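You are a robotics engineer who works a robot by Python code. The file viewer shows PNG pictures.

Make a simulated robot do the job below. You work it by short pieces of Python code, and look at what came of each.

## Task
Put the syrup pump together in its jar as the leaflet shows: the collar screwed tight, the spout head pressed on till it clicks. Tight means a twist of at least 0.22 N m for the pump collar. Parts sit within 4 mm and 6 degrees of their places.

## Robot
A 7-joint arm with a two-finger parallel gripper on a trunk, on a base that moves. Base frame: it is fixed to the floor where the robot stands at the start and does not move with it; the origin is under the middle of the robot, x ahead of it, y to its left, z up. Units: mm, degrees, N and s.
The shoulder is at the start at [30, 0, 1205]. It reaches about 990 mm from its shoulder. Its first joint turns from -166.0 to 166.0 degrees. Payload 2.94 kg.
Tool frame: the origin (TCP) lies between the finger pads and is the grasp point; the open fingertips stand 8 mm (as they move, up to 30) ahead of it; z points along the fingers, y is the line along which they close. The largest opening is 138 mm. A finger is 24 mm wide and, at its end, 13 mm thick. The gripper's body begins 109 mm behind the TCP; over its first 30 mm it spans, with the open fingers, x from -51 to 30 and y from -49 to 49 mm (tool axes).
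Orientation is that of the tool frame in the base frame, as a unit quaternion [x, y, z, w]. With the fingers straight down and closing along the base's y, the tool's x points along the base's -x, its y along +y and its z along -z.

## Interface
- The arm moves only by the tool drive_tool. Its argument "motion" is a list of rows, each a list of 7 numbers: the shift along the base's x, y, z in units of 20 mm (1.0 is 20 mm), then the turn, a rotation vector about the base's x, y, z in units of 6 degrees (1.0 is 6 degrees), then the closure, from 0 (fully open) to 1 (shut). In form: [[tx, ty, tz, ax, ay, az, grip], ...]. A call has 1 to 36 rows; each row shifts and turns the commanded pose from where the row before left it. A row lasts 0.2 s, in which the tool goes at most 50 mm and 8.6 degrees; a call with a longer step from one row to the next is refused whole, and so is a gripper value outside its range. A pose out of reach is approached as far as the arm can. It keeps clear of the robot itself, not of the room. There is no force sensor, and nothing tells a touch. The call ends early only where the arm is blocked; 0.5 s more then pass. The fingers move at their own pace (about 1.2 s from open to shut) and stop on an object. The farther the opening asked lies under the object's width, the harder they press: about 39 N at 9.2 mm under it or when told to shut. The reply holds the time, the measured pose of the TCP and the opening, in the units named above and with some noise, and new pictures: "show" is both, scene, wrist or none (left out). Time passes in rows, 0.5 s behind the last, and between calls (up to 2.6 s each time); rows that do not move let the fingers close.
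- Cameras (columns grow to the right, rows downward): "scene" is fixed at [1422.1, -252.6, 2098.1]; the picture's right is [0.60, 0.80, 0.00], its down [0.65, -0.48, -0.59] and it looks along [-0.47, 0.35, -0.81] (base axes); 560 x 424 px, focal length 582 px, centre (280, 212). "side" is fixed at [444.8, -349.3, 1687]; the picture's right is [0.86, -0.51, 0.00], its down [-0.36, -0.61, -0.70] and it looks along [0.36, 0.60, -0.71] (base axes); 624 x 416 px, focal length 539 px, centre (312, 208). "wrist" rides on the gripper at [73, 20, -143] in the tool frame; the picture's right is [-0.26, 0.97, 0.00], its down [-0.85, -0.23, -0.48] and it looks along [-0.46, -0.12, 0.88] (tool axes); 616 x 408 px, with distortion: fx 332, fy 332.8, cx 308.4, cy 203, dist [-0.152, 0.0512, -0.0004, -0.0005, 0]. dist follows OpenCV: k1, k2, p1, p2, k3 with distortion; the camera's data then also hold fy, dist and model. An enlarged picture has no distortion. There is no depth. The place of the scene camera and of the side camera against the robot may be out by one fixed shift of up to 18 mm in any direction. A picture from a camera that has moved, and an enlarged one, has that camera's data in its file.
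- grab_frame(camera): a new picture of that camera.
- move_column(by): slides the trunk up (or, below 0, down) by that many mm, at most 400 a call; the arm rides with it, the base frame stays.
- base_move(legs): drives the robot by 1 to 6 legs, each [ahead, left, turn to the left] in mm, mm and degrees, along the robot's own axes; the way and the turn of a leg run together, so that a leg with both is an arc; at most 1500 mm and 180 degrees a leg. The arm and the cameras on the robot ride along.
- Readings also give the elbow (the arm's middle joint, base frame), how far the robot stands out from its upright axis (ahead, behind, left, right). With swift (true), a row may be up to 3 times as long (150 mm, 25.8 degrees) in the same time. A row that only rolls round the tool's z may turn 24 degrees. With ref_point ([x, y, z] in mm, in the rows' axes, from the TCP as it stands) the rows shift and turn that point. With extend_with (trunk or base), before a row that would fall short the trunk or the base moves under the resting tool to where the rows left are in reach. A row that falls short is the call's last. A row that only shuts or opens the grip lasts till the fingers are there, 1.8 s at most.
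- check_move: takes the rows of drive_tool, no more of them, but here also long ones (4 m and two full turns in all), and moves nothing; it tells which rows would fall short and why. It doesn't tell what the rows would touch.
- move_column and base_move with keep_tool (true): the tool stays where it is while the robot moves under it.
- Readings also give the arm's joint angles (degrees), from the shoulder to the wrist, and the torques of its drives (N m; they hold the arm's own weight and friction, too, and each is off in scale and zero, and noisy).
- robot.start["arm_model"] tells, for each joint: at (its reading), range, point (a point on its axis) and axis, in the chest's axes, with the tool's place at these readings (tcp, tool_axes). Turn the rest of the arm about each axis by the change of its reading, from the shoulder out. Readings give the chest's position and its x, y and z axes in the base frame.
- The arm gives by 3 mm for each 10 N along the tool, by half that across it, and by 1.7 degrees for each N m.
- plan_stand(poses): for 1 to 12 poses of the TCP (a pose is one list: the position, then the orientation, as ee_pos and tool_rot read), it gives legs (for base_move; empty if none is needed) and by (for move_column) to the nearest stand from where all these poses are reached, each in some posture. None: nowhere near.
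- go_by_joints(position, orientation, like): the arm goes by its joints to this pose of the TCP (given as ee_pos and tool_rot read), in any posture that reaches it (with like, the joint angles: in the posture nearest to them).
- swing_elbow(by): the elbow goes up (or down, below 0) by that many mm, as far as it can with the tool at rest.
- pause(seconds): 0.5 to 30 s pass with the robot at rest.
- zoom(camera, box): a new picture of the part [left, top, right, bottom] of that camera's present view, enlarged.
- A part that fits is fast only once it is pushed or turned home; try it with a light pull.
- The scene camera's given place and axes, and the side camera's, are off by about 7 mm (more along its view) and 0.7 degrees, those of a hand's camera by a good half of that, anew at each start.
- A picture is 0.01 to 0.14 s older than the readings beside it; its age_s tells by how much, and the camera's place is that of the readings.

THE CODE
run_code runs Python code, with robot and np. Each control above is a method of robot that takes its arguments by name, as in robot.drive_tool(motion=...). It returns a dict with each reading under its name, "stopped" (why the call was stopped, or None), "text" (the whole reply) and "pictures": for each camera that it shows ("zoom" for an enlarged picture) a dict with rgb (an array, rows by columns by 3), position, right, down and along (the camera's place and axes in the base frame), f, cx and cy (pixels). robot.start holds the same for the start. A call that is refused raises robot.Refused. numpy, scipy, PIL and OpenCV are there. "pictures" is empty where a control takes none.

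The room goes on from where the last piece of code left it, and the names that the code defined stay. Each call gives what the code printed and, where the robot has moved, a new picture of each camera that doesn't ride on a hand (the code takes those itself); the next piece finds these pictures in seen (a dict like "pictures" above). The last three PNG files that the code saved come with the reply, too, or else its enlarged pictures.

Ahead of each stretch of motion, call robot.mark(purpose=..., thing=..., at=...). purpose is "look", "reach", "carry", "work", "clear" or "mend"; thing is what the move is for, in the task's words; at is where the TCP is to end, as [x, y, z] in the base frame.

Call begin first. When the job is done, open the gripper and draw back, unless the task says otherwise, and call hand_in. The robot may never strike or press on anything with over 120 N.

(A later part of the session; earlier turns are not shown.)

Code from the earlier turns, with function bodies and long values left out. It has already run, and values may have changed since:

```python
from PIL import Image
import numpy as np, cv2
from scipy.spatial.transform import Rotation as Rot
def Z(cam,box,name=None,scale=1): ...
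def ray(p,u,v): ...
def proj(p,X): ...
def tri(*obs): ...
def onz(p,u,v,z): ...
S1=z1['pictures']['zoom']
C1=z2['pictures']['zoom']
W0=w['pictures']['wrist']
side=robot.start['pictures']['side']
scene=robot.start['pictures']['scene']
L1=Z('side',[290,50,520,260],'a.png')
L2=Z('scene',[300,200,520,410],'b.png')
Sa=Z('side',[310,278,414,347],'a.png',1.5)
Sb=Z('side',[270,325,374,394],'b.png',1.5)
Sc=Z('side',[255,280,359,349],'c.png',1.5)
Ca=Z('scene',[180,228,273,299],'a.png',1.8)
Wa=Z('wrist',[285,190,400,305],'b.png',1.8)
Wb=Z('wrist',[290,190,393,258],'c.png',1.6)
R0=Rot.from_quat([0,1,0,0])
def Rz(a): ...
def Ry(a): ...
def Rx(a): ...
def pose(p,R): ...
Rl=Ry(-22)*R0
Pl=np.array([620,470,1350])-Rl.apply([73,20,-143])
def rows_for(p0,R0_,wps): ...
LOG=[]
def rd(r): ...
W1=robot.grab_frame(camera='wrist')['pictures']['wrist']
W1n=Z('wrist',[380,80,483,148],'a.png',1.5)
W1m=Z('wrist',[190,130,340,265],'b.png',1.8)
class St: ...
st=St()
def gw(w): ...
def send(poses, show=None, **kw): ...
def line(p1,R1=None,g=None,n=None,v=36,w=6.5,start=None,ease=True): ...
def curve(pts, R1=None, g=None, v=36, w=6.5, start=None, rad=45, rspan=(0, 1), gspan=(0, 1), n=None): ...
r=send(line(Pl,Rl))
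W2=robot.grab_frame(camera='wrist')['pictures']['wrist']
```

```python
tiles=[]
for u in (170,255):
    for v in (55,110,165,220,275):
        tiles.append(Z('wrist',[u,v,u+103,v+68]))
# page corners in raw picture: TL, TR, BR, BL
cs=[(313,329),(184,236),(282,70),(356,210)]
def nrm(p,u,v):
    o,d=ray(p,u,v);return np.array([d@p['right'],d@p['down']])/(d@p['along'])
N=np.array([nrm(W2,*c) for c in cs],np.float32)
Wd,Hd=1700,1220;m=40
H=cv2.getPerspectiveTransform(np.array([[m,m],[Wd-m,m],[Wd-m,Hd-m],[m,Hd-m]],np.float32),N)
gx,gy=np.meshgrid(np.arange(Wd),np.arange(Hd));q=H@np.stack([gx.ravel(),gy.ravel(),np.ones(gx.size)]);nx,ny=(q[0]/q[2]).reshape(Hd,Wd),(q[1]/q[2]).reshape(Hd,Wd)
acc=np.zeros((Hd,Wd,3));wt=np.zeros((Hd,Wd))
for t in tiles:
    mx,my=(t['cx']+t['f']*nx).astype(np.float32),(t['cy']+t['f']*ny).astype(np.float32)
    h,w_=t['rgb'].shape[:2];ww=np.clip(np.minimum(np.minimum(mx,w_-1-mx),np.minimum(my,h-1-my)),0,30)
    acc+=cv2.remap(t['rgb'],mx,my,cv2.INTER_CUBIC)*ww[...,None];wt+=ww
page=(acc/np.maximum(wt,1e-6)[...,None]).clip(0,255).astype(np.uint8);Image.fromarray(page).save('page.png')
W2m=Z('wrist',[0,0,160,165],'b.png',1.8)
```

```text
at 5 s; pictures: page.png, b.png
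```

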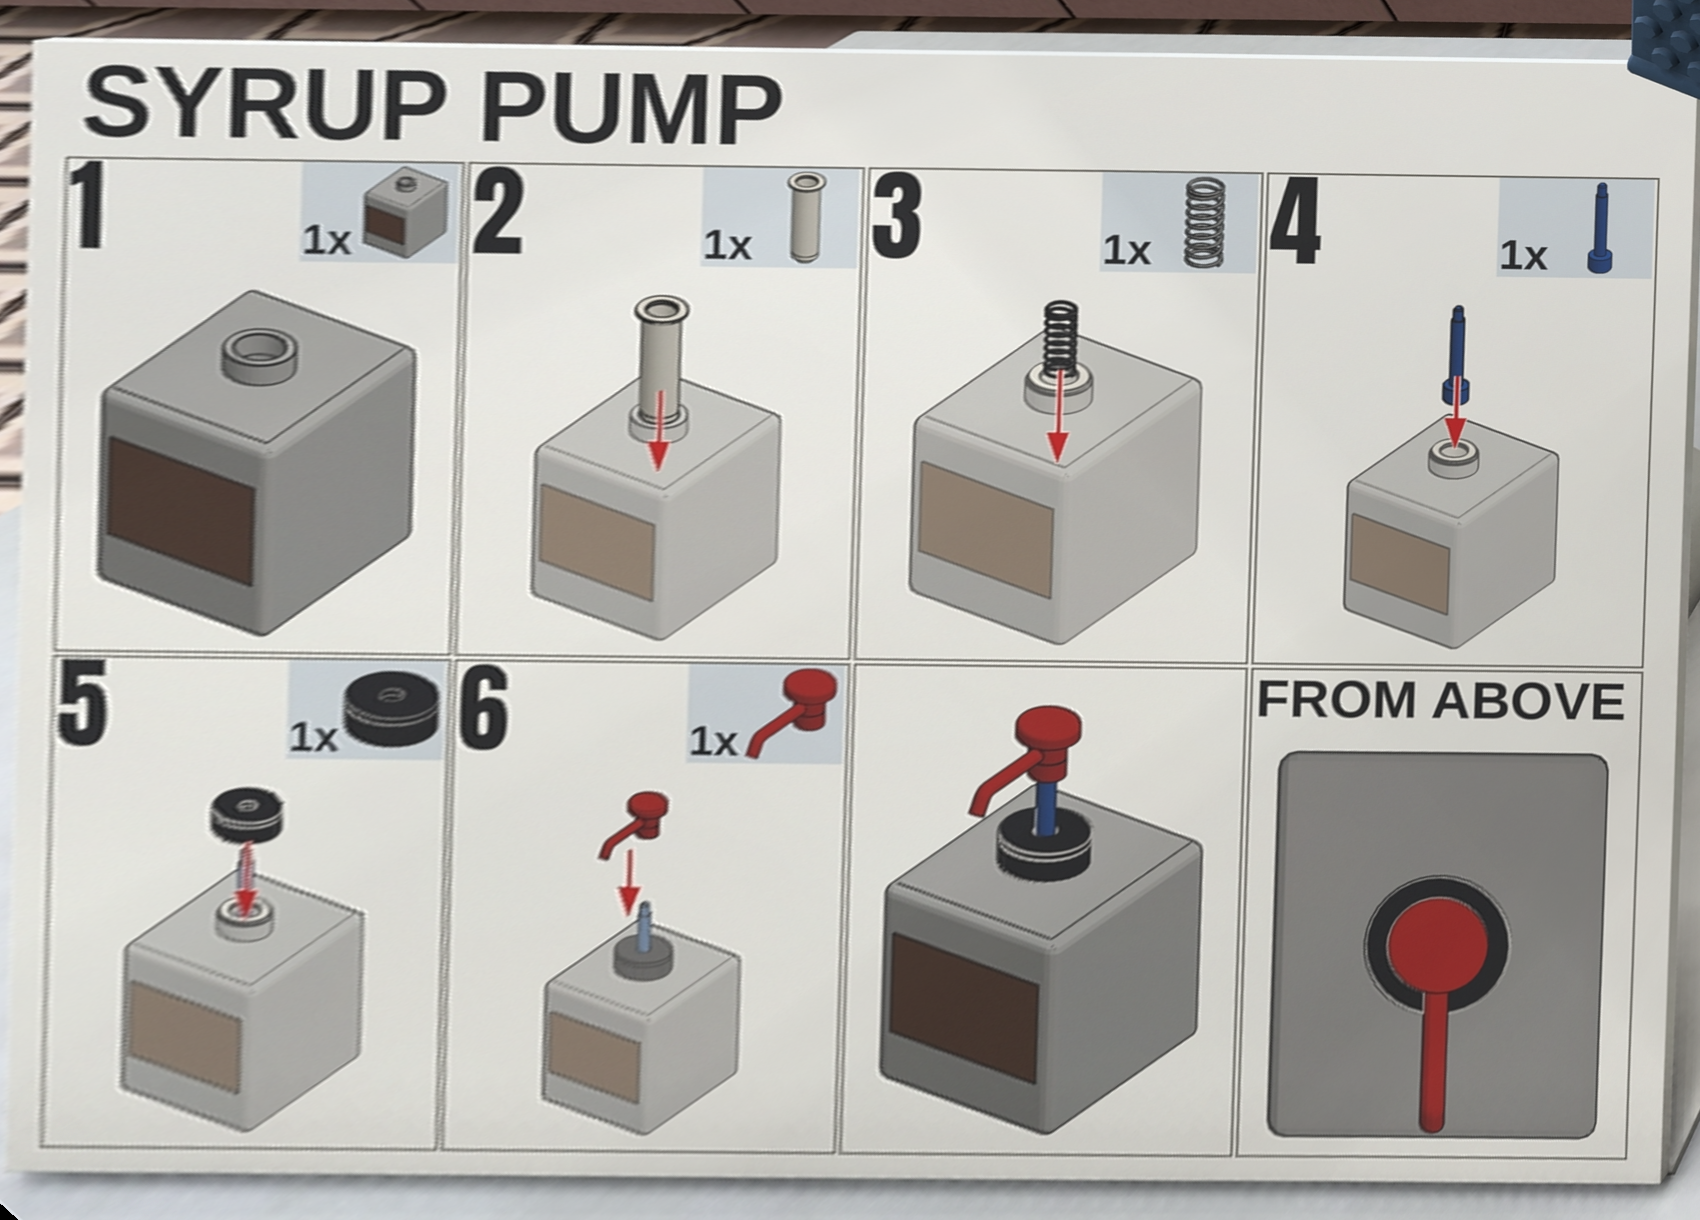

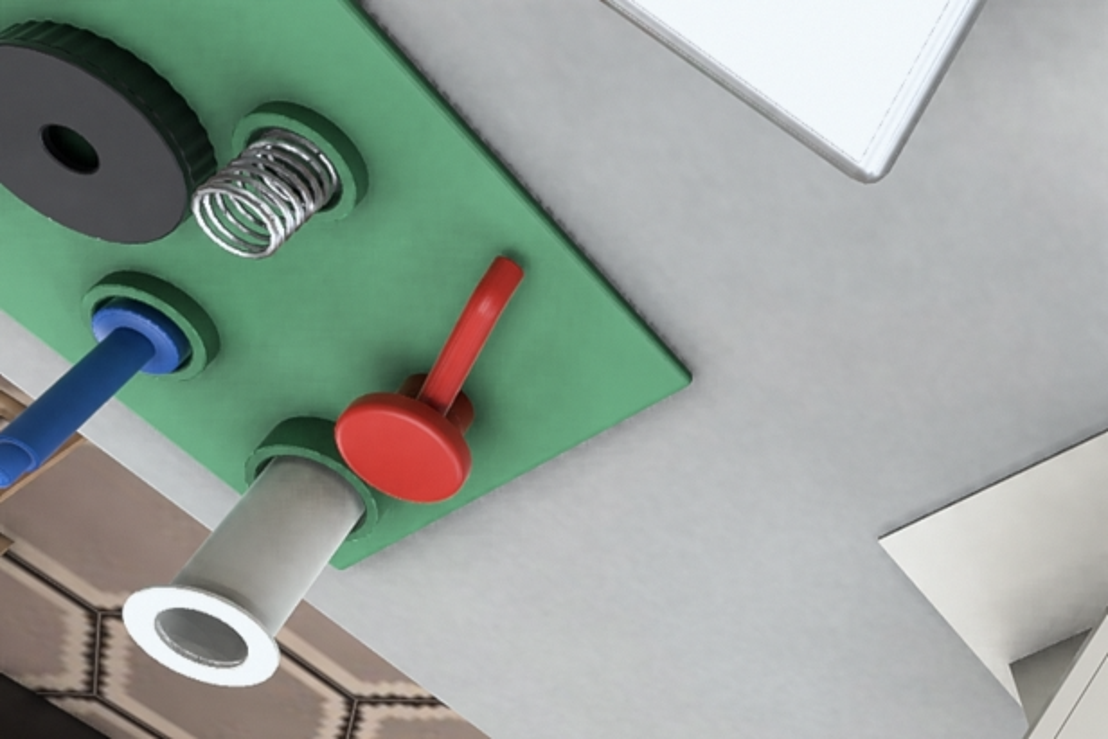

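```python
for i in range(3):
    g=robot.grab_frame(camera='wrist');p=g['pictures']['wrist'];print(g.keys(),p['position'],p['right'],p['down'],p['along'])
for Wp,rr in [(W0,robot.start),(W1,LOG[0]),(W2,LOG[1])]:
    Rr=Rot.from_quat(rr['tool_rot']);print(Rr.inv().apply(Wp['position']-np.array(rr['ee_pos'])).round(2),Rr.inv().apply(Wp['right']).round(4),Rr.inv().apply(Wp['along']).round(4))
Sn=Z('side',[149,165,253,234],'a.png',1.5);Cn=Z('scene',[250,112,343,183],'b.png',1.5)
```

```text
dict_keys(['stopped', 'text', 'taken', 'pictures']) [ 619.   469.4 1349.2] [0.2428 0.9649 0.1003] [ 0.6119 -0.2326  0.756 ] [ 0.7528 -0.1221 -0.6468]
dict_keys(['stopped', 'text', 'taken', 'pictures']) [ 619.   469.4 1349.2] [0.2428 0.9649 0.1003] [ 0.6119 -0.2326  0.756 ] [ 0.7528 -0.1221 -0.6468]
dict_keys(['stopped', 'text', 'taken', 'pictures']) [ 619.   469.4 1349.2] [0.2428 0.9649 0.1003] [ 0.6119 -0.2326  0.756 ] [ 0.7528 -0.1221 -0.6468]
[  70.78   18.96 -141.18] [-0.2648  0.9643 -0.0025] [-0.4567 -0.1232  0.8811]
[  73.78   19.41 -142.1 ] [-0.262   0.9651  0.0011] [-0.4598 -0.1258  0.8791]
[  72.55   20.61 -142.6 ] [-2.620e-01  9.651e-01  3.000e-04] [-0.4608 -0.1252  0.8786]
at 5 s; pictures: a.png, b.png
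```

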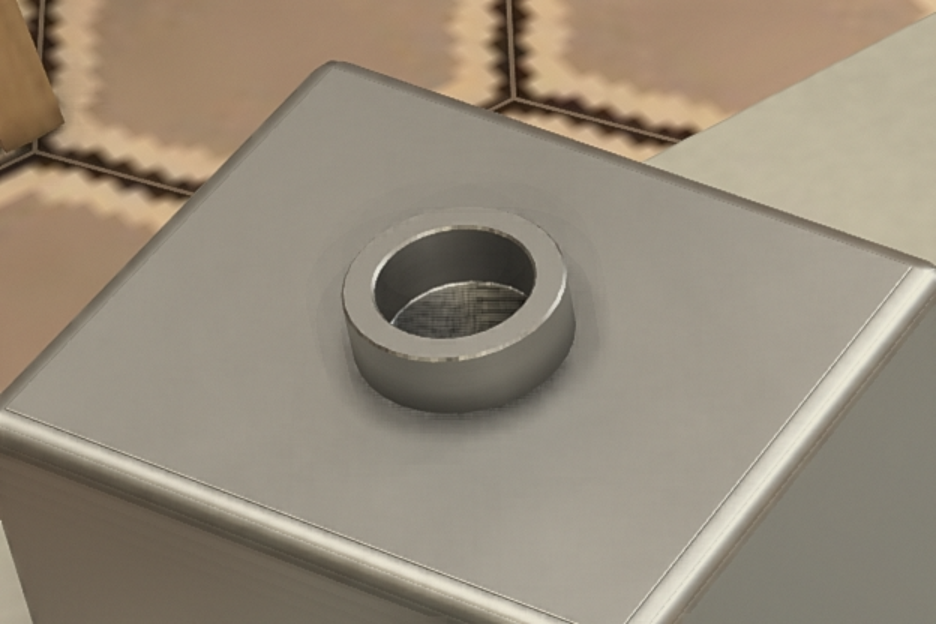

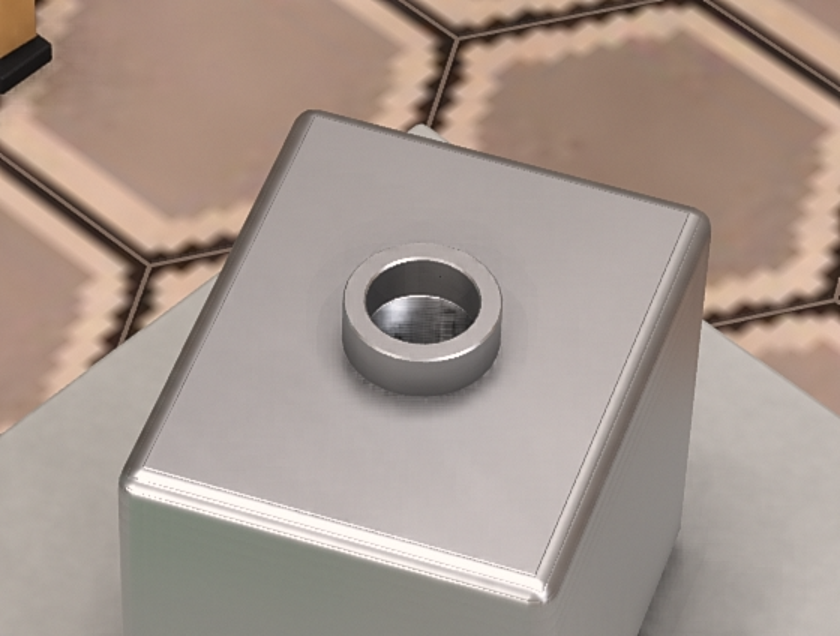

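```python
from scipy.optimize import least_squares
from scipy.ndimage import map_coordinates,gaussian_filter
def onzf(p,u,v,z):
    o,d=ray(p,u,v);return o+d*(z-o[2])/d[2]
def circ(c,r,a):return np.array(c)+r*np.stack([np.cos(a),np.sin(a),0*a],1)
def edges(p,P2,Nn,k,sig=0.8,sign=0):
    img=np.stack([gaussian_filter(p['rgb'][...,c].astype(float),sig) for c in range(3)],-1)
    s=np.arange(-k,k+.01,.25);X=P2[:,None,:]+s[None,:,None]*Nn[:,None,:]
    V=np.stack([map_coordinates(img[...,c],[X[...,1]-.5,X[...,0]-.5],order=1,mode='nearest') for c in range(3)],-1)
    D=np.gradient(V,axis=1);G=np.linalg.norm(D,axis=2)
    if sign:G=G*(np.sign(D.sum(2))==sign)
    G=gaussian_filter(G,[0,1.5]);j=G.argmax(1);h,w_=p['rgb'].shape[:2]
    E=X[np.arange(len(P2)),j];ok=(j>0)&(j<len(s)-1)&(E[:,0]>2)&(E[:,0]<w_-2)&(E[:,1]>2)&(E[:,1]<h-2)&(G.max(1)>0.5)
    return E,ok
def fitc(p,uv,z,r,ks=(6,3,2),arc=None,sign=0,fixr=False):
    c=onzf(p,*uv,z);a=np.linspace(0,2*np.pi,120,endpoint=False)
    if arc is not None: # arc about direction away from camera
        d=c-p['position'];a=np.arctan2(d[1],d[0])+np.radians(np.linspace(arc[0],arc[1],100))
    for k in ks:
        P2=proj(p,circ(c,r,a));T=proj(p,circ(c,r,a+1e-3))-P2;Nn=np.stack([T[:,1],-T[:,0]],1);Nn/=np.linalg.norm(Nn,axis=1)[:,None]
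        Nn*=np.sign(((P2-proj(p,c))*Nn).sum(1))[:,None]
        E,ok=edges(p,P2,Nn,k,sign=sign);Q=np.array([onzf(p,*e,z) for e in E[ok]])
        f=least_squares(lambda x:np.linalg.norm(Q[:,:2]-x[:2],axis=1)-(r if fixr else x[2]),[c[0],c[1],r],loss='cauchy',f_scale=.15)
        c=np.array([f.x[0],f.x[1],z]);r=r if fixr else f.x[2]
    return dict(p=p,c=c,r=r,uv=proj(p,c),res=float(np.median(abs(f.fun))),E=E[ok])
def show(fits,name,sz=300):
    ims=[]
    for f in fits:
        P2=proj(f['p'],circ(f['c'],f['r'],np.linspace(0,6.2832,60)));R_=max(abs(P2-f['uv']).max()*1.4,12);s=sz/2/R_
        M=np.array([[s,0,sz/2-s*(f['uv'][0]-.5)-.5],[0,s,sz/2-s*(f['uv'][1]-.5)-.5]])
        im=cv2.warpAffine(f['p']['rgb'],M,(sz,sz),flags=cv2.INTER_CUBIC)
        for q in (P2-f['uv'])*s+sz/2-.5:cv2.circle(im,(int(round(q[0])),int(round(q[1]))),1,(255,255,0),-1)
        ims.append(im)
    while len(ims)%5 and len(ims)>5:ims.append(np.zeros_like(ims[0]))
    Image.fromarray(np.vstack([np.hstack(ims[i:i+5]) for i in range(0,len(ims),5)])).save(name)
OBS=[] # (camera key, feature, picture, uv)
F=[]
def addc(key,name,p,uv,sc,z,r,**k):
    f=fitc(p,np.array(uv)/sc,z,r,**k);F.append(f);OBS.append((key,name,p,f['uv']));print(key,name,f['c'].round(1),round(f['r'],2),round(f['res'],3));return f
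addc('side','barrel',Sa,(597,192),1.5,939,22.5);addc('scene','barrel',Ca,(516,426),1.8,939,22.5);addc('W0','barrel',Wa,(495,646),1.8,939,22.5);addc('W1','barrel',W1m,(478,654),1.8,939,22.5);addc('W2','barrel',W2m,(201,636),1.8,939,22.5)
addc('side','collar',Sb,(315,187),1.5,850,31);addc('scene','collar',Ca,(370,195),1.8,850,31);addc('W0','collar',Wb,(399,231),1.6,850,31);addc('W1','collar',W1m,(479,205),1.8,850,31);addc('W2','collar',W2m,(70,148),1.8,850,31)
addc('side','neck',Sn,(455,282),1.5,985,18);addc('scene','neck',Cn,(422,301),1.5,985,18);addc('W1','neck',W1n,(458,331),1.5,985,18)
addc('side','spring',Sc,(429,249),1.5,884,11.5,ks=(3,2));addc('scene','spring',Ca,(603,84),1.8,884,11.5,ks=(3,2))
show(F,'a.png')
```

```text
side barrel [804.   45.4 939. ] 21.2 0.058
scene barrel [801.5  57.9 939. ] 21.25 0.077
W0 barrel [818.8  46.1 939. ] 21.79 0.018
W1 barrel [814.3  41.  939. ] 21.88 0.093
W2 barrel [811.5  29.9 939. ] 22.08 0.116
side collar [682.9  75.5 850. ] 30.16 0.143
scene collar [680.7  89.1 850. ] 29.24 0.073
W0 collar [694.6  77.3 850. ] 29.57 0.096
W1 collar [690.1  72.5 850. ] 29.64 0.149
W2 collar [687.2  64.  850. ] 29.73 0.017
side neck [632.6 378.4 985. ] 16.33 0.051
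scene neck [629.5 389.5 985. ] 16.36 0.144
W1 neck [636.9 380.7 985. ] 17.44 0.043
side spring [707.8 126.5 884. ] 11.32 0.144
scene spring [707.9 139.7 884. ] 11.23 0.154
at 5 s; pictures: a.png
```

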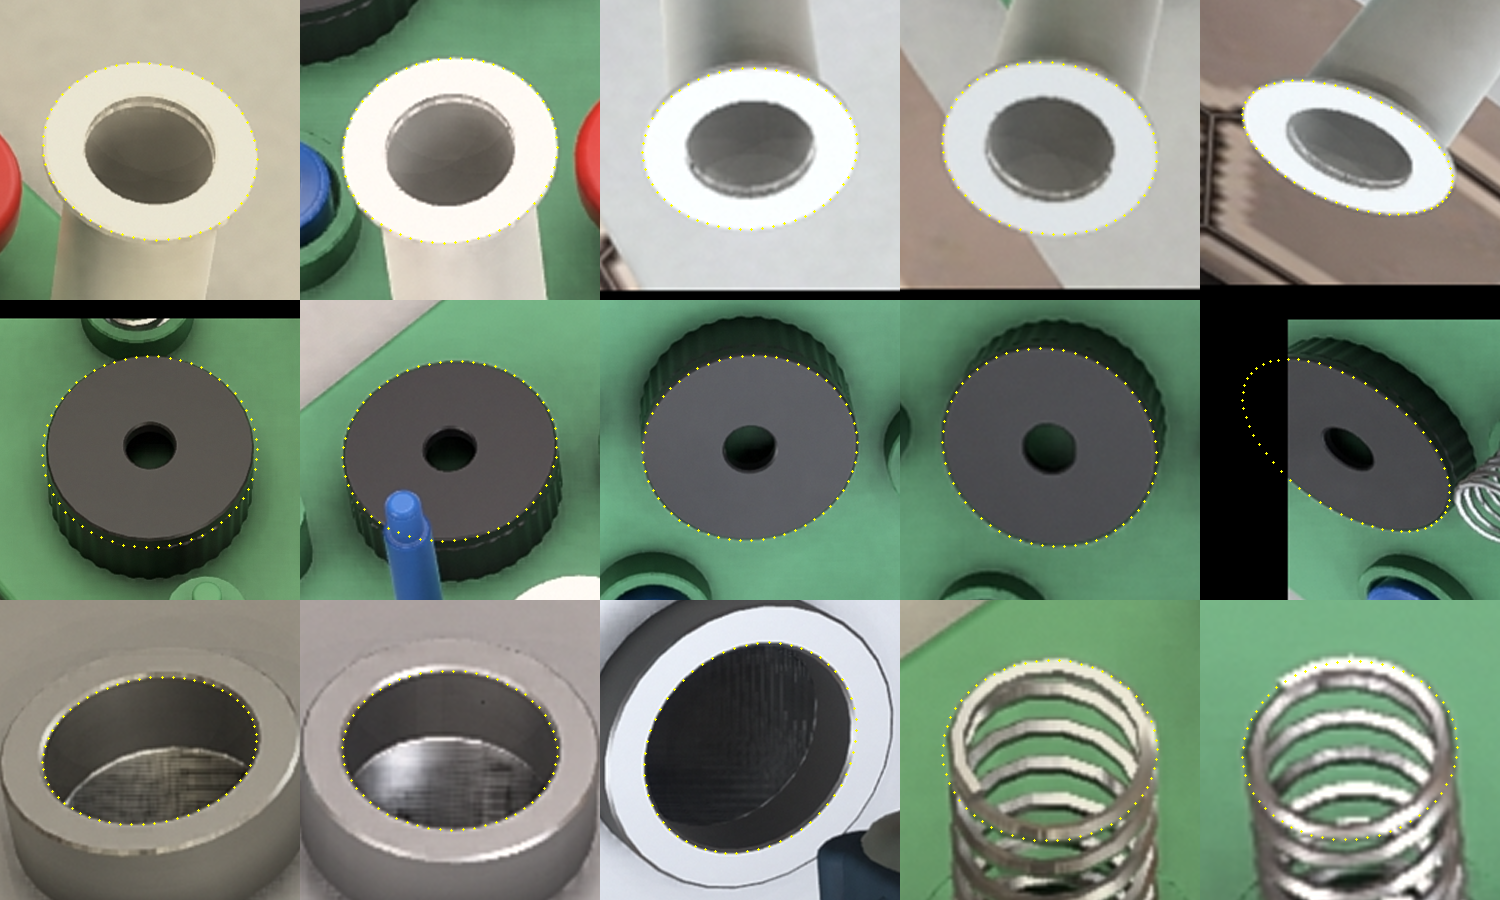

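```python
OBS=[o for o in OBS if not(o[0]=='side' and o[1]=='collar')];F=[]
addc('side','collar',Sb,(315,186),1.5,850,29.2,ks=(2,2))
addc('W0','spring',Wb,(684,359),1.6,884,11.5,ks=(3,2));addc('W1','spring',W1m,(636,275),1.8,884,11.5,ks=(3,2));addc('W2','spring',W2m,(235,222),1.8,884,11.5,ks=(3,2))
def addp(key,name,p,uv,sc=1):OBS.append((key,name,p,(np.array(uv,float)+.5)/sc))
for k,p,uv,s in [('side',Sa,(332,407),1.5),('scene',Ca,(314,259),1.8),('W0',Wa,(409,479),1.8),('W1',W1m,(379,491),1.8)]:addp(k,'piston',p,uv,s)
for k,p,uv,s in [('side',Sb,(398,401),1.5),('scene',Ca,(149,243),1.8),('W0',Wb,(145,264),1.6),('W1',W1m,(316,224),1.8)]:addp(k,'peg',p,uv,s)
for k,p,uv,s in [('side',Sa,(360,218),1.5),('scene',Ca,(720,422),1.8),('W0',Wa,(637,436),1.8),('W1',W1m,(644,478),1.8),('W2',W2m,(399,455),1.8)]:addp(k,'head',p,uv,s)
for k,p,uv,s in [('side',L1,(225,397),1),('scene',L2,(83,166),1),('W0',Wa,(1006,519),1.8),('W1',W1m,(1023,577),1.8),('W2',W2m,(879,540),1.8)]:addp(k,'lbase',p,uv,s)
CAL={'side':np.zeros(6),'scene':np.zeros(6),'wrist':np.zeros(6)};WN={}
def ck(key):return key if key in('side','scene') else 'wrist'
def cor(p,key,cal=None,wn=None):
    cal=CAL if cal is None else cal;wn=WN if wn is None else wn
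    x=cal[ck(key)];M=np.stack([p['right'],p['down'],p['along']],1);U,_,Vt=np.linalg.svd(M);M=U@Vt
    q=dict(p);pos=np.array(p['position'])+M@x[:3];M2=M@Rot.from_rotvec(x[3:],degrees=True).as_matrix()
    if key in wn:pos=pos+wn[key][:3];M2=Rot.from_rotvec(wn[key][3:],degrees=True).as_matrix()@M2
    q.update(position=pos,right=M2[:,0],down=M2[:,1],along=M2[:,2]);return q
PTS={}
def BA(sp=0.3,sr=0.03,verbose=True,extra=None):
    names=sorted({o[1] for o in OBS});wk=sorted({o[0] for o in OBS if ck(o[0])=='wrist'})
    X0=[PTS[n] if n in PTS else tri(*[(cor(o[2],o[0]),*o[3]) for o in OBS if o[1]==n])[0] for n in names]
    x0=np.r_[CAL['side'],CAL['scene'],CAL['wrist'],np.zeros(6*len(wk)),np.ravel(X0)]
    def un(x):return {'side':x[:6],'scene':x[6:12],'wrist':x[12:18]},{k:x[18+6*i:24+6*i] for i,k in enumerate(wk)},dict(zip(names,x[18+6*len(wk):].reshape(-1,3)))
    def fun(x,raw=False):
        cal,wn,P=un(x);res=[]
        for k,n,p,uv in OBS:
            q=cor(p,k,cal,wn);d=(P[n]-q['position'])@q['along'];e=(proj(q,P[n])-uv)*d/q['f']
            res.append(e if raw else e/np.hypot(0.12,0.6*d/q['f']))
        if raw:return res
        s=np.array([9,9,11,.5,.5,.5]);sw=np.array([2.5,2.5,3,.3,.3,.3])
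        res+=[cal['side']/s,cal['scene']/s,cal['wrist']/sw]+[wn[k]/np.array([sp]*3+[sr]*3) for k in wk]
        if extra:res.append(extra(cal,wn,P))
        return np.concatenate(res)
    f=least_squares(fun,x0,loss='soft_l1',f_scale=2.0);cal,wn,P=un(f.x);CAL.update(cal);WN.update(wn);PTS.update(P)
    C=np.sqrt(np.diag(np.linalg.inv(f.jac.T@f.jac)));sc,_,sP=un(C)
    if verbose:
        print('cost',round(f.cost,1),'n',len(OBS))
        for k in cal:print(k,cal[k].round(2),'+-',sc[k].round(2))
        for k in wn:print(k,wn[k].round(2))
        for n in names:print(n,P[n].round(1),'+-',sP[n].round(1),[(o[0],round(float(np.linalg.norm(e)),1)) for o,e in zip(OBS,fun(f.x,True)) if o[1]==n])
BA();show(F,'a.png')
```

```text
side collar [683.4  76.5 850. ] 29.28 0.048
W0 spring [718.9 129.5 884. ] 11.14 0.143
W1 spring [715.1 125.8 884. ] 10.69 0.101
W2 spring [712.6 117.7 884. ] 10.56 0.103
cost 17.1 n 36
side [-0.02 -9.8   0.13  0.11 -0.09 -0.13] +- [3.41 3.57 2.48 0.21 0.2  0.19]
scene [-5.86 -6.6  -7.13 -0.14 -0.07 -0.09] +- [4.17 5.62 2.87 0.24 0.17 0.21]
wrist [ 0.2   1.65 -0.59  0.11  0.05  0.12] +- [2.37 2.28 2.19 0.21 0.15 0.12]
W0 [-0.07 -0.08  0.04 -0.01  0.    0.  ]
W1 [ 0.17  0.11 -0.08  0.02 -0.01 -0.  ]
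W2 [-0.09 -0.03  0.02 -0.01  0.01 -0.  ]
barrel [803.4  48.6 956. ] +- [3.  2.9 3.1] [('side', 0.1), ('scene', 0.1), ('W0', 0.2), ('W1', 0.3), ('W2', 0.1)]
collar [684.3  79.  868.2] +- [3.2 3.  3.2] [('scene', 0.2), ('W0', 0.3), ('W1', 0.2), ('W2', 0.3), ('side', 0.3)]
head [792.5 104.8 885.7] +- [3.1 3.  3.2] [('side', 0.2), ('scene', 0.1), ('W0', 0.5), ('W1', 0.4), ('W2', 0.2)]
lbase [902.1 225.2 839.7] +- [3.3 3.1 3.6] [('side', 0.4), ('scene', 0.4), ('W0', 0.2), ('W1', 0.2), ('W2', 0.2)]
neck [ 632.8  376.8 1001.9] +- [2.9 2.8 3.2] [('side', 0.1), ('scene', 0.1), ('W1', 0.1)]
peg [671.6  27.8 879.2] +- [3.2 3.  3.2] [('side', 0.5), ('scene', 0.2), ('W0', 0.4), ('W1', 0.5)]
piston [739.   38.3 949.4] +- [3.  2.9 3. ] [('side', 0.1), ('scene', 0.1), ('W0', 0.2), ('W1', 0.1)]
spring [709.3 129.8 899.4] +- [3.1 2.9 3.1] [('side', 0.5), ('scene', 0.3), ('W0', 0.3), ('W1', 0.3), ('W2', 0.1)]
at 5 s; pictures: a.png
```

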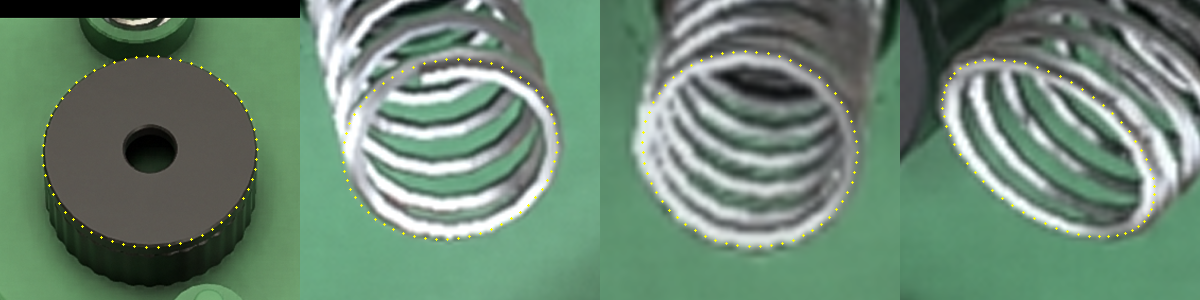

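```python
def cS(p):return cor(p,'side')
def cC(p):return cor(p,'scene')
def onaxis(p,uv,c):
    # height at which the ray passes the vertical through c, and miss distance
    o,d=ray(p,*uv);t=((np.array(c[:2])-o[:2])@d[:2])/(d[:2]@d[:2]);X=o+t*d;return X[2],np.linalg.norm(X[:2]-c[:2])
F=[]
def rad(p,n,z,r,**k):
    c=np.array([*PTS[n][:2],z]);f=fitc(p,proj(p,c),z,r,**k);F.append(f);print(n,f['c'].round(1),round(f['r'],2),'z on axis',np.round(onaxis(p,f['uv'],c),1));return f
rad(cS(Sa),'barrel',956,21,ks=(3,2));rad(cS(Sa),'barrel',956,12.6,ks=(3,2));rad(cS(Sb),'collar',868.2,28.7,ks=(2,2));rad(cS(Sb),'collar',868.2,7.3,ks=(2,2))
rad(cor(W1n,'W1'),'neck',1001.9,16.8,ks=(3,2));rad(cor(W1n,'W1'),'neck',1001.9,23,ks=(6,2));rad(cS(Sc),'spring',899.4,11,ks=(2,2));rad(cS(Sa),'head',884,19,ks=(4,2),arc=(-80,80))
show(F,'a.png')
def lowz(p,uv,c,r):
    # height of the near-side bottom of a cylinder radius r
    d=p['position'][:2]-c[:2];d/=np.linalg.norm(d);return round(onaxis(p,uv,np.r_[c[:2]+r*d,0])[0],1)
print('collar bottom',lowz(cS(Sb),np.array((313,379))/1.5,PTS['collar'],29.3))
print('head bottom',lowz(cS(Sa),np.array((351,378))/1.5,PTS['head'],11),'cap bottom',lowz(cS(Sa),np.array((356,331))/1.5,PTS['head'],19))
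print('neck bottom',lowz(cS(Sn),np.array((470,411))/1.5,PTS['neck'],23))
print('mat',tri((cS(S1),290,403),(cC(C1),55,210)),tri((cS(S1),332,33),(cC(C1),490,215)))
def wid(p,a,b,c,sc):
    d=(np.array(c)-p['position']);
    o,d1=ray(p,*(np.array(a)/sc));o,d2=ray(p,*(np.array(b)/sc));return round(np.linalg.norm(d1-d2)*np.linalg.norm(d),2)
print('barrel body',wid(cS(Sa),(492,350),(657,360),[803,48,915],1.5),'stem',wid(cS(Sa),(290,540),(355,543),[739,38,915],1.5),'tip',wid(cS(Sa),(307,412),(358,414),[739,38,945],1.5),'piston head',wid(cS(Sb),(608,238),(734,242),[739,38,860],1.5),'head skirt',wid(cS(Sa),(294,328),(409,330),[792,105,848],1.5))
FL=Z('wrist',[110,185,213,253],'b.png',1.5);FR=Z('wrist',[420,115,523,183],'c.png',1.5)
```

```text
barrel [803.2  48.6 956. ] 20.95 z on axis [9.558e+02 1.000e-01]
barrel [803.2  48.7 956. ] 12.79 z on axis [9.559e+02 1.000e-01]
collar [684.   79.  868.2] 28.93 z on axis [8.679e+02 2.000e-01]
collar [684.3  79.3 868.2] 7.39 z on axis [8.686e+02 2.000e-01]
neck [ 632.7  376.8 1001.9] 16.83 z on axis [1001.7    0. ]
neck [ 632.7  376.7 1001.9] 22.3 z on axis [1001.5    0. ]
spring [708.9 129.8 899.4] 11.16 z on axis [8.991e+02 3.000e-01]
head [792.8 104.8 884. ] 19.61 z on axis [8.843e+02 3.000e-01]
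collar bottom 848.1
head bottom 845.7 cap bottom 874.8
neck bottom 987.7
mat (array([649.3, -20.2, 842.9]), [0.3, 0.3]) (array([813.6, 196.2, 842.6]), [0.2, 0.2])
barrel body 30.96 stem 11.86 tip 9.1 piston head 24.04 head skirt 23.53
at 5 s; pictures: a.png, b.png, c.png
```

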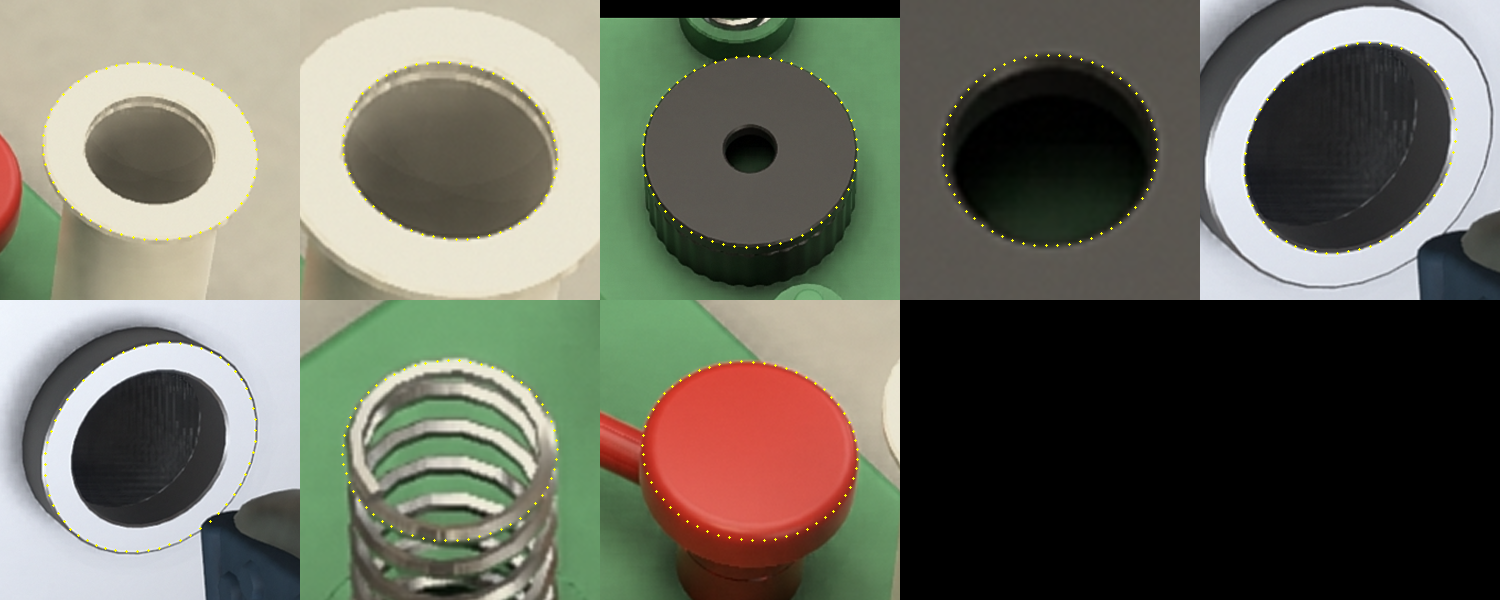

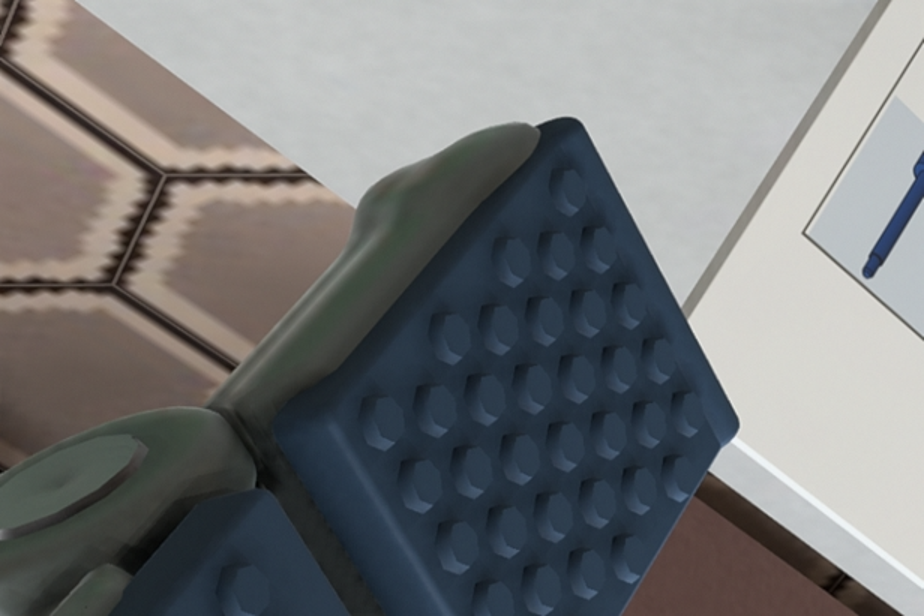

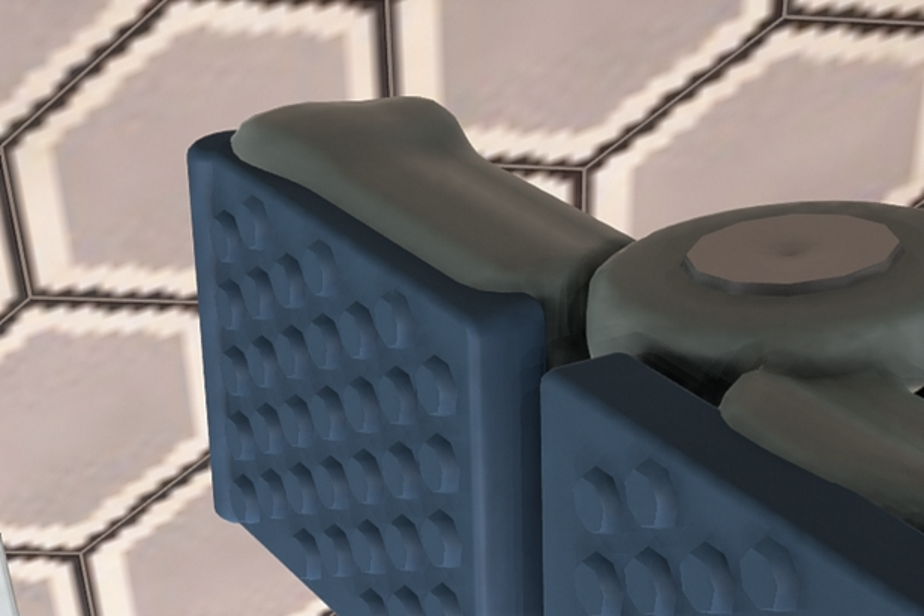

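```python
rt=np.array([-0.2622,0.9650,0.]);al=np.array([-0.4600,-0.1250,0.8791]);al/=np.linalg.norm(al);rt-=al*(rt@al);rt/=np.linalg.norm(rt);dn=np.cross(al,rt)
Mtc=np.stack([rt,dn,al],1);Ptc=np.array([72.7,19.8,-142.6])
def toolpose(p):
    M=np.stack([p['right'],p['down'],p['along']],1);R=Rot.from_matrix(M@Mtc.T);return np.array(p['position'])-R.apply(Ptc),R
def intool(p,cal=True):
    q=dict(p);q.update(position=Ptc,right=rt,down=dn,along=al);return cor(q,'wrist') if cal else q
def ony(p,uv,y):
    o,d=ray(p,*uv);return (o+d*(y-o[1])/d[1]).round(2)
for cal in (False,True):
    print([ony(intool(FL,cal),np.array(uv)/1.5,-69) for uv in [(580,118),(741,428),(313,402)]],[ony(intool(FR,cal),np.array(uv)/1.5,69) for uv in [(187,147),(214,518),(470,318)]])
for Wp in (W0,W1,W2):
    p_,R_=toolpose(Wp);print(p_.round(1),(R_*R0.inv()).as_rotvec(degrees=True).round(2))
print(st.p,(st.R*R0.inv()).as_rotvec(degrees=True))
SG=Z('side',[170,10,274,79],'a.png',1.5);CG=Z('scene',[305,38,398,109],'b.png',1.5)
```

```text
[array([ 16.03, -69.  ,   7.93]), array([ -7.81, -69.  ,   7.56]), array([ 17.83, -69.  , -26.87])] [array([17.24, 69.  ,  5.89]), array([-6.68, 69.  ,  6.06]), array([ 19.23,  69.  , -29.53])]
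[array([ 15.1 , -69.  ,   7.15]), array([ -8.76, -69.  ,   6.76]), array([ 16.89, -69.  , -27.81])] [array([16.37, 69.  ,  4.14]), array([-7.54, 69.  ,  4.43]), array([ 18.22,  69.  , -31.01])]
[ 425.8   99.9 1288.8] [ 0.09  0.08 -0.04]
[ 561.8  223.2 1289.2] [-0.06  0.01 -0.22]
[ 739.3  450.1 1243.6] [ 2.000e-01 -2.172e+01  1.000e-02]
[ 741.25316424  450.         1244.75899012] [ 6.25034678e-18 -2.20000000e+01  1.00005548e-16]
at 5 s; pictures: a.png, b.png
```

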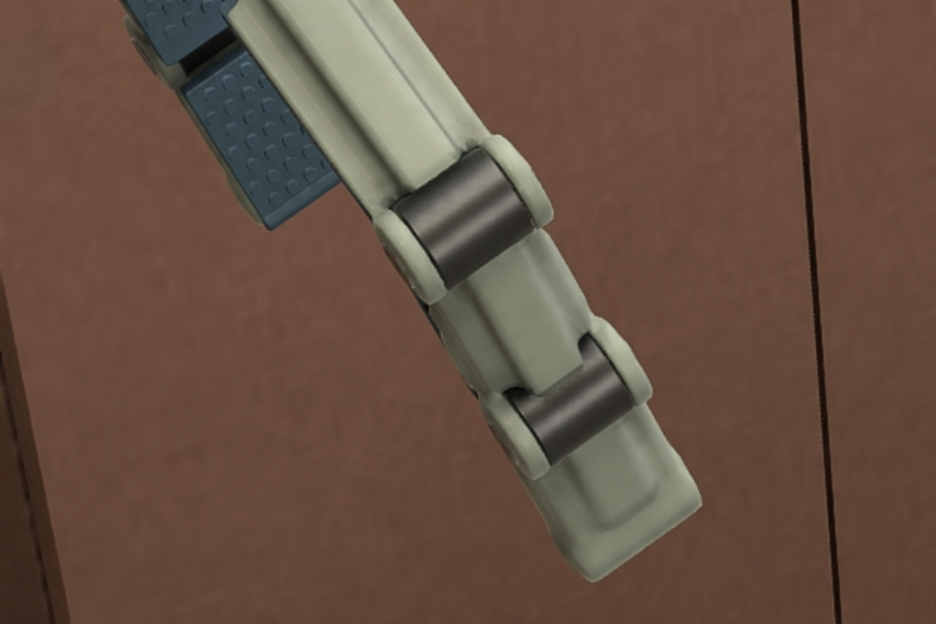

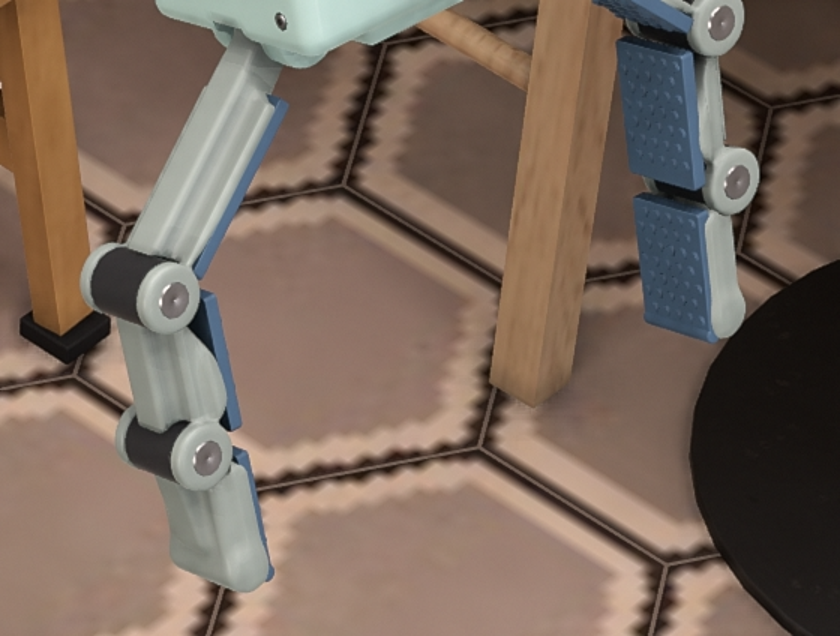

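```python
Tp2,TR2=toolpose(W2)
PADW=[(FL,(580,118),(11.9,-69,7.8)),(FL,(741,428),(-11.9,-69,7.8)),(FR,(187,147),(11.9,69,7.8)),(FR,(214,518),(-11.9,69,7.8))]
PADF=[('scene',CG,(646,324),(11.9,69,7.8)),('scene',CG,(714,341),(-11.9,69,7.8)),('side',SG,(270,230),(11.9,69,7.8)),('scene',CG,(273,578),(-11.9,-69,7.8))]
def extra1(cal,wn,P,raw=False):
    res=[]
    for p,uv,X in PADW:
        q=cor(intool(p,False),'wrist',cal,wn);d=(np.array(X)-q['position'])@q['along'];res.append((proj(q,X)-(np.array(uv)+.5)/1.5)*d/q['f']/0.5)
    for k,p,uv,X in PADF:
        q=cor(p,k,cal,wn);Xw=Tp2+TR2.apply(X);d=(Xw-q['position'])@q['along'];res.append((proj(q,Xw)-(np.array(uv)+.5)/1.5)*d/q['f']/0.7)
    return np.concatenate(res)
print(extra1(CAL,WN,PTS).round(1))
BA(extra=extra1);print(extra1(CAL,WN,PTS).round(1));print('cam in tool',cor(intool(FL,False),'wrist')['position'])
```

```text
[ 3.3  4.8  3.3  3.8 -2.1  6.5 -2.   5.  -1.1 -0.5 -2.1  0.8  3.5 -2.5
  1.1  0.1]
cost 24.2 n 36
side [ 2.84 -8.67  1.35  0.31 -0.06 -0.31] +- [2.7  2.81 1.58 0.17 0.17 0.16]
scene [-7.59 -8.48 -7.29 -0.28  0.07 -0.43] +- [3.32 4.62 2.16 0.2  0.14 0.11]
wrist [ 0.33  3.27  1.99 -0.13  0.12  0.09] +- [0.46 0.6  0.52 0.18 0.1  0.08]
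W0 [-0.    0.01  0.1   0.   -0.01  0.01]
W1 [ 0.2   0.07 -0.06  0.01 -0.02  0.  ]
W2 [-0.31 -0.1   0.01 -0.01  0.03 -0.02]
barrel [807.6  48.6 957.4] +- [1.2 0.8 1.3] [('side', 0.1), ('scene', 0.1), ('W0', 0.2), ('W1', 0.2), ('W2', 0.2)]
collar [689.   78.9 869.3] +- [1.4 0.9 1.2] [('scene', 0.2), ('W0', 0.2), ('W1', 0.3), ('W2', 0.3), ('side', 0.3)]
head [796.8 104.8 887.3] +- [1.3 0.9 1.3] [('side', 0.2), ('scene', 0.2), ('W0', 0.6), ('W1', 0.5), ('W2', 0.1)]
lbase [906.  225.  842.2] +- [1.4 1.  1.5] [('side', 0.5), ('scene', 0.6), ('W0', 0.3), ('W1', 0.1), ('W2', 0.3)]
neck [ 636.3  375.3 1003.7] +- [0.8 0.7 0.8] [('side', 0.1), ('scene', 0.2), ('W1', 0.1)]
peg [676.5  27.7 879.9] +- [1.4 0.9 1.3] [('side', 0.4), ('scene', 0.1), ('W0', 0.4), ('W1', 0.5)]
piston [743.3  38.3 950.4] +- [1.2 0.8 1.2] [('side', 0.1), ('scene', 0.1), ('W0', 0.2), ('W1', 0.1)]
spring [713.7 129.6 900.6] +- [1.3 0.8 1.1] [('side', 0.5), ('scene', 0.2), ('W0', 0.3), ('W1', 0.3), ('W2', 0.1)]
[ 0.4 -0.1  0.7 -0.5 -0.5  0.8 -0.5 -0.  -0.5 -0.7 -1.6  0.9 -0.  -0.4
  1.3 -0.7]
cam in tool [  68.92103744   19.11340589 -142.40610705]
at 5 s; pictures: none, as the robot has not moved
```

```python
def grabW():
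    return robot.grab_frame(camera='wrist')['pictures']['wrist']
def actual():
    p,R=toolpose(grabW());print('  true',p.round(2),'true-cmd',(p-st.p).round(2),'rot err',(R*st.R.inv()).as_rotvec(degrees=True).round(2));return p,R
def ZA(cam,X,name=None,scale=1.5,k=1.0):
    # 6x (k=1) enlargement round a base-frame point
    if cam=='wrist':base=cor(grabW(),'wrist');w_,h=616,408
    elif cam=='side':base=cS(side);w_,h=624,416
    else:base=cC(scene);w_,h=560,424
    u,v=proj(base,X);a,b=w_/12*k,h/12*k
    u=np.clip(u,a,w_-a);v=np.clip(v,b,h-b)
    return Z(cam,[float(u-a),float(v-b),float(u+a),float(v+b)],name,scale)
B=PTS['barrel'].copy()
robot.mark(purpose='reach',thing='pump barrel',at=[808,49,978])
r=send(curve([[B[0],B[1],1090],[B[0],B[1],1008]],R0,gw(62),rad=70,rspan=(0,.8),gspan=(.1,.8)))
actual();W3=grabW();Image.fromarray(W3['rgb']).save('a.png')
S3=ZA('side',B+[0,0,15],'b.png');C3=ZA('scene',B+[0,0,15],'c.png')
```

```text
t 8.9 pos [806.9, 48.0, 1009.5] rot [0.002, 1.0, 0.001, 0.001] w 61.8 stopped None
  j [0.6, 54.3, -12.2, 60.0, 10.8, 66.8, -12.2] tq [0.59, -22.72, -0.63, -6.8, 0.05, -0.3, 0.22]
  cmd [ 807.6   48.6 1008. ] err [-0.7 -0.6  1.5] [ 0.11 -0.11 -0.23]
  true [ 806.09   48.36 1008.37] true-cmd [-1.47 -0.28  0.37] rot err [ 0.1   0.15 -0.06]
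at 9 s; pictures: scene, side, a.png, b.png, c.png
```

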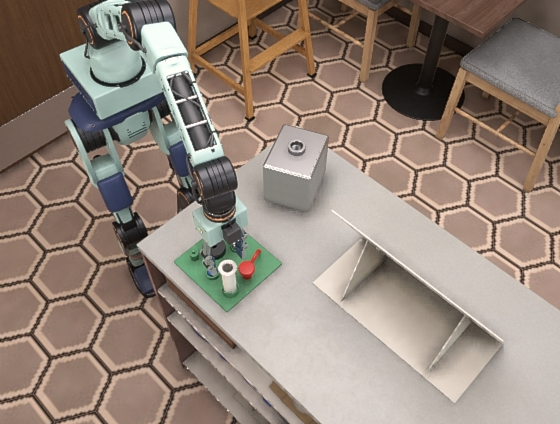

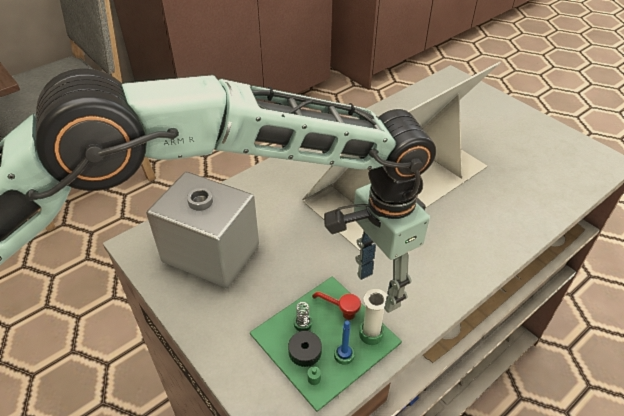

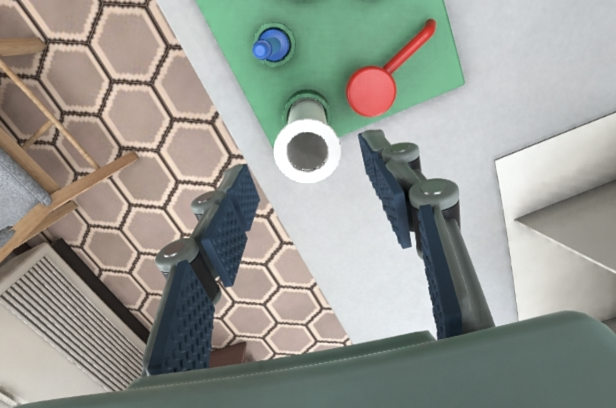

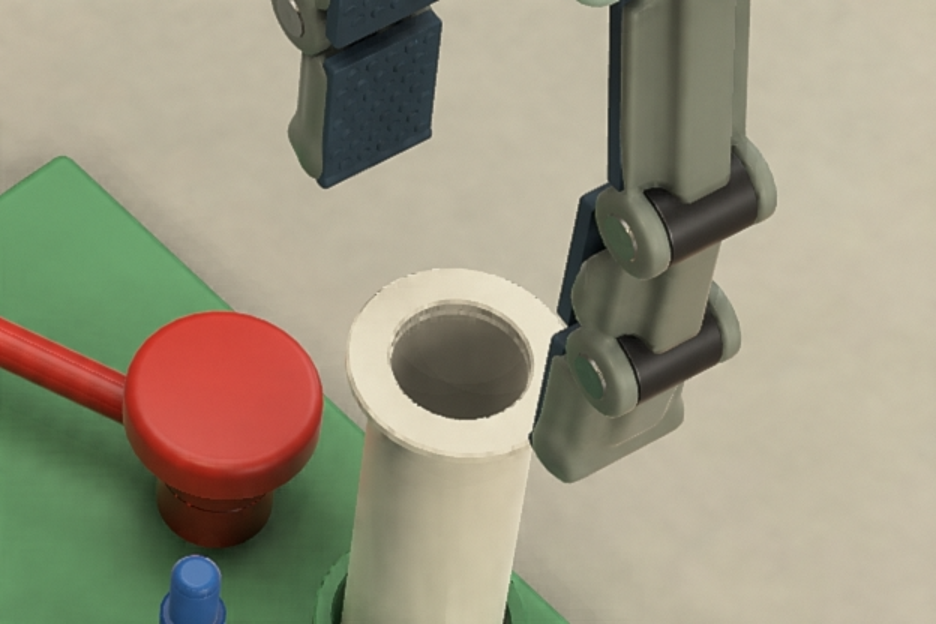

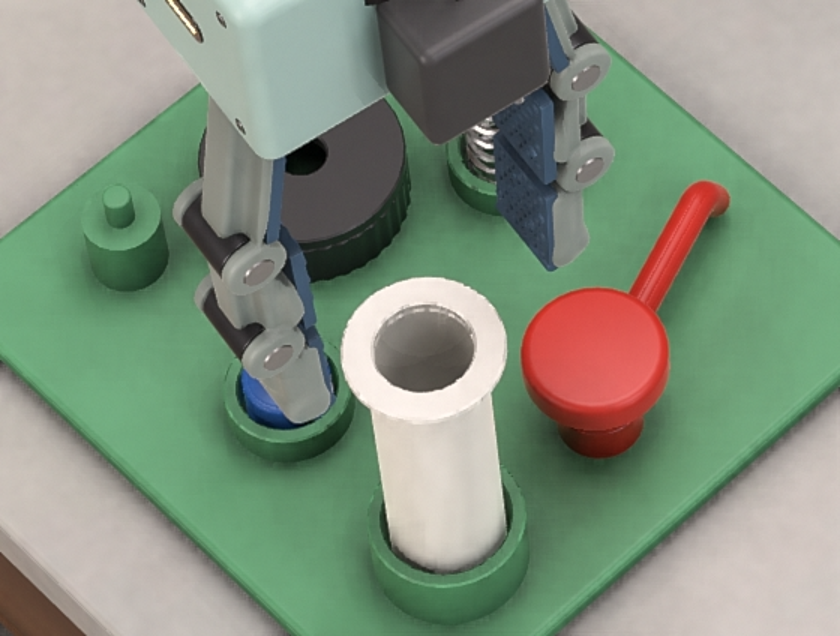

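```python
Tp3,TR3=toolpose(W3)
W3b=ZA('wrist',B,'a.png',1.5,k=2.2);W3p=ZA('wrist',PTS['piston'],None,k=1);W3h=ZA('wrist',PTS['head'],None,k=1.3)
F=[]
def autoc(key,name,p,r,dz=0,**k):
    q=cor(p,key);c=PTS[name]+[0,0,dz];f=fitc(q,proj(q,c),c[2],r,**k);F.append(f);OBS.append((key,name,p,f['uv']));print(key,name,f['c'].round(2),round(f['r'],2),round(f['res'],3));return f
autoc('W3','barrel',W3b,21,ks=(8,3,2))
show(F,'b.png');Image.fromarray(np.hstack([W3p['rgb'],W3h['rgb']])).save('c.png')
print(proj(cor(W3p,'W3'),PTS['piston']),proj(cor(W3h,'W3'),PTS['head']))
for k,p,uv,y in [('side',S3,(323,188),31),('side',S3,(431,137),31),('scene',C3,(551,270),31),('scene',C3,(498,207),31)]:
    o,d=ray(cor(p,k),*((np.array(uv)+.5)/1.5));o=TR3.inv().apply(o-Tp3);d=TR3.inv().apply(d);print(k,(o+d*(y-o[1])/d[1]).round(1))
```

```text
W3 barrel [804.62  49.11 957.42] 20.84 0.057
[314.21608341 213.15576868] [298.21628767 213.94342238]
side [ 9.9 31.  26.8]
side [-14.1  31.   27.3]
scene [-16.   31.   23.7]
scene [ 8.  31.  25.3]
at 9 s; pictures: a.png, b.png, c.png
```

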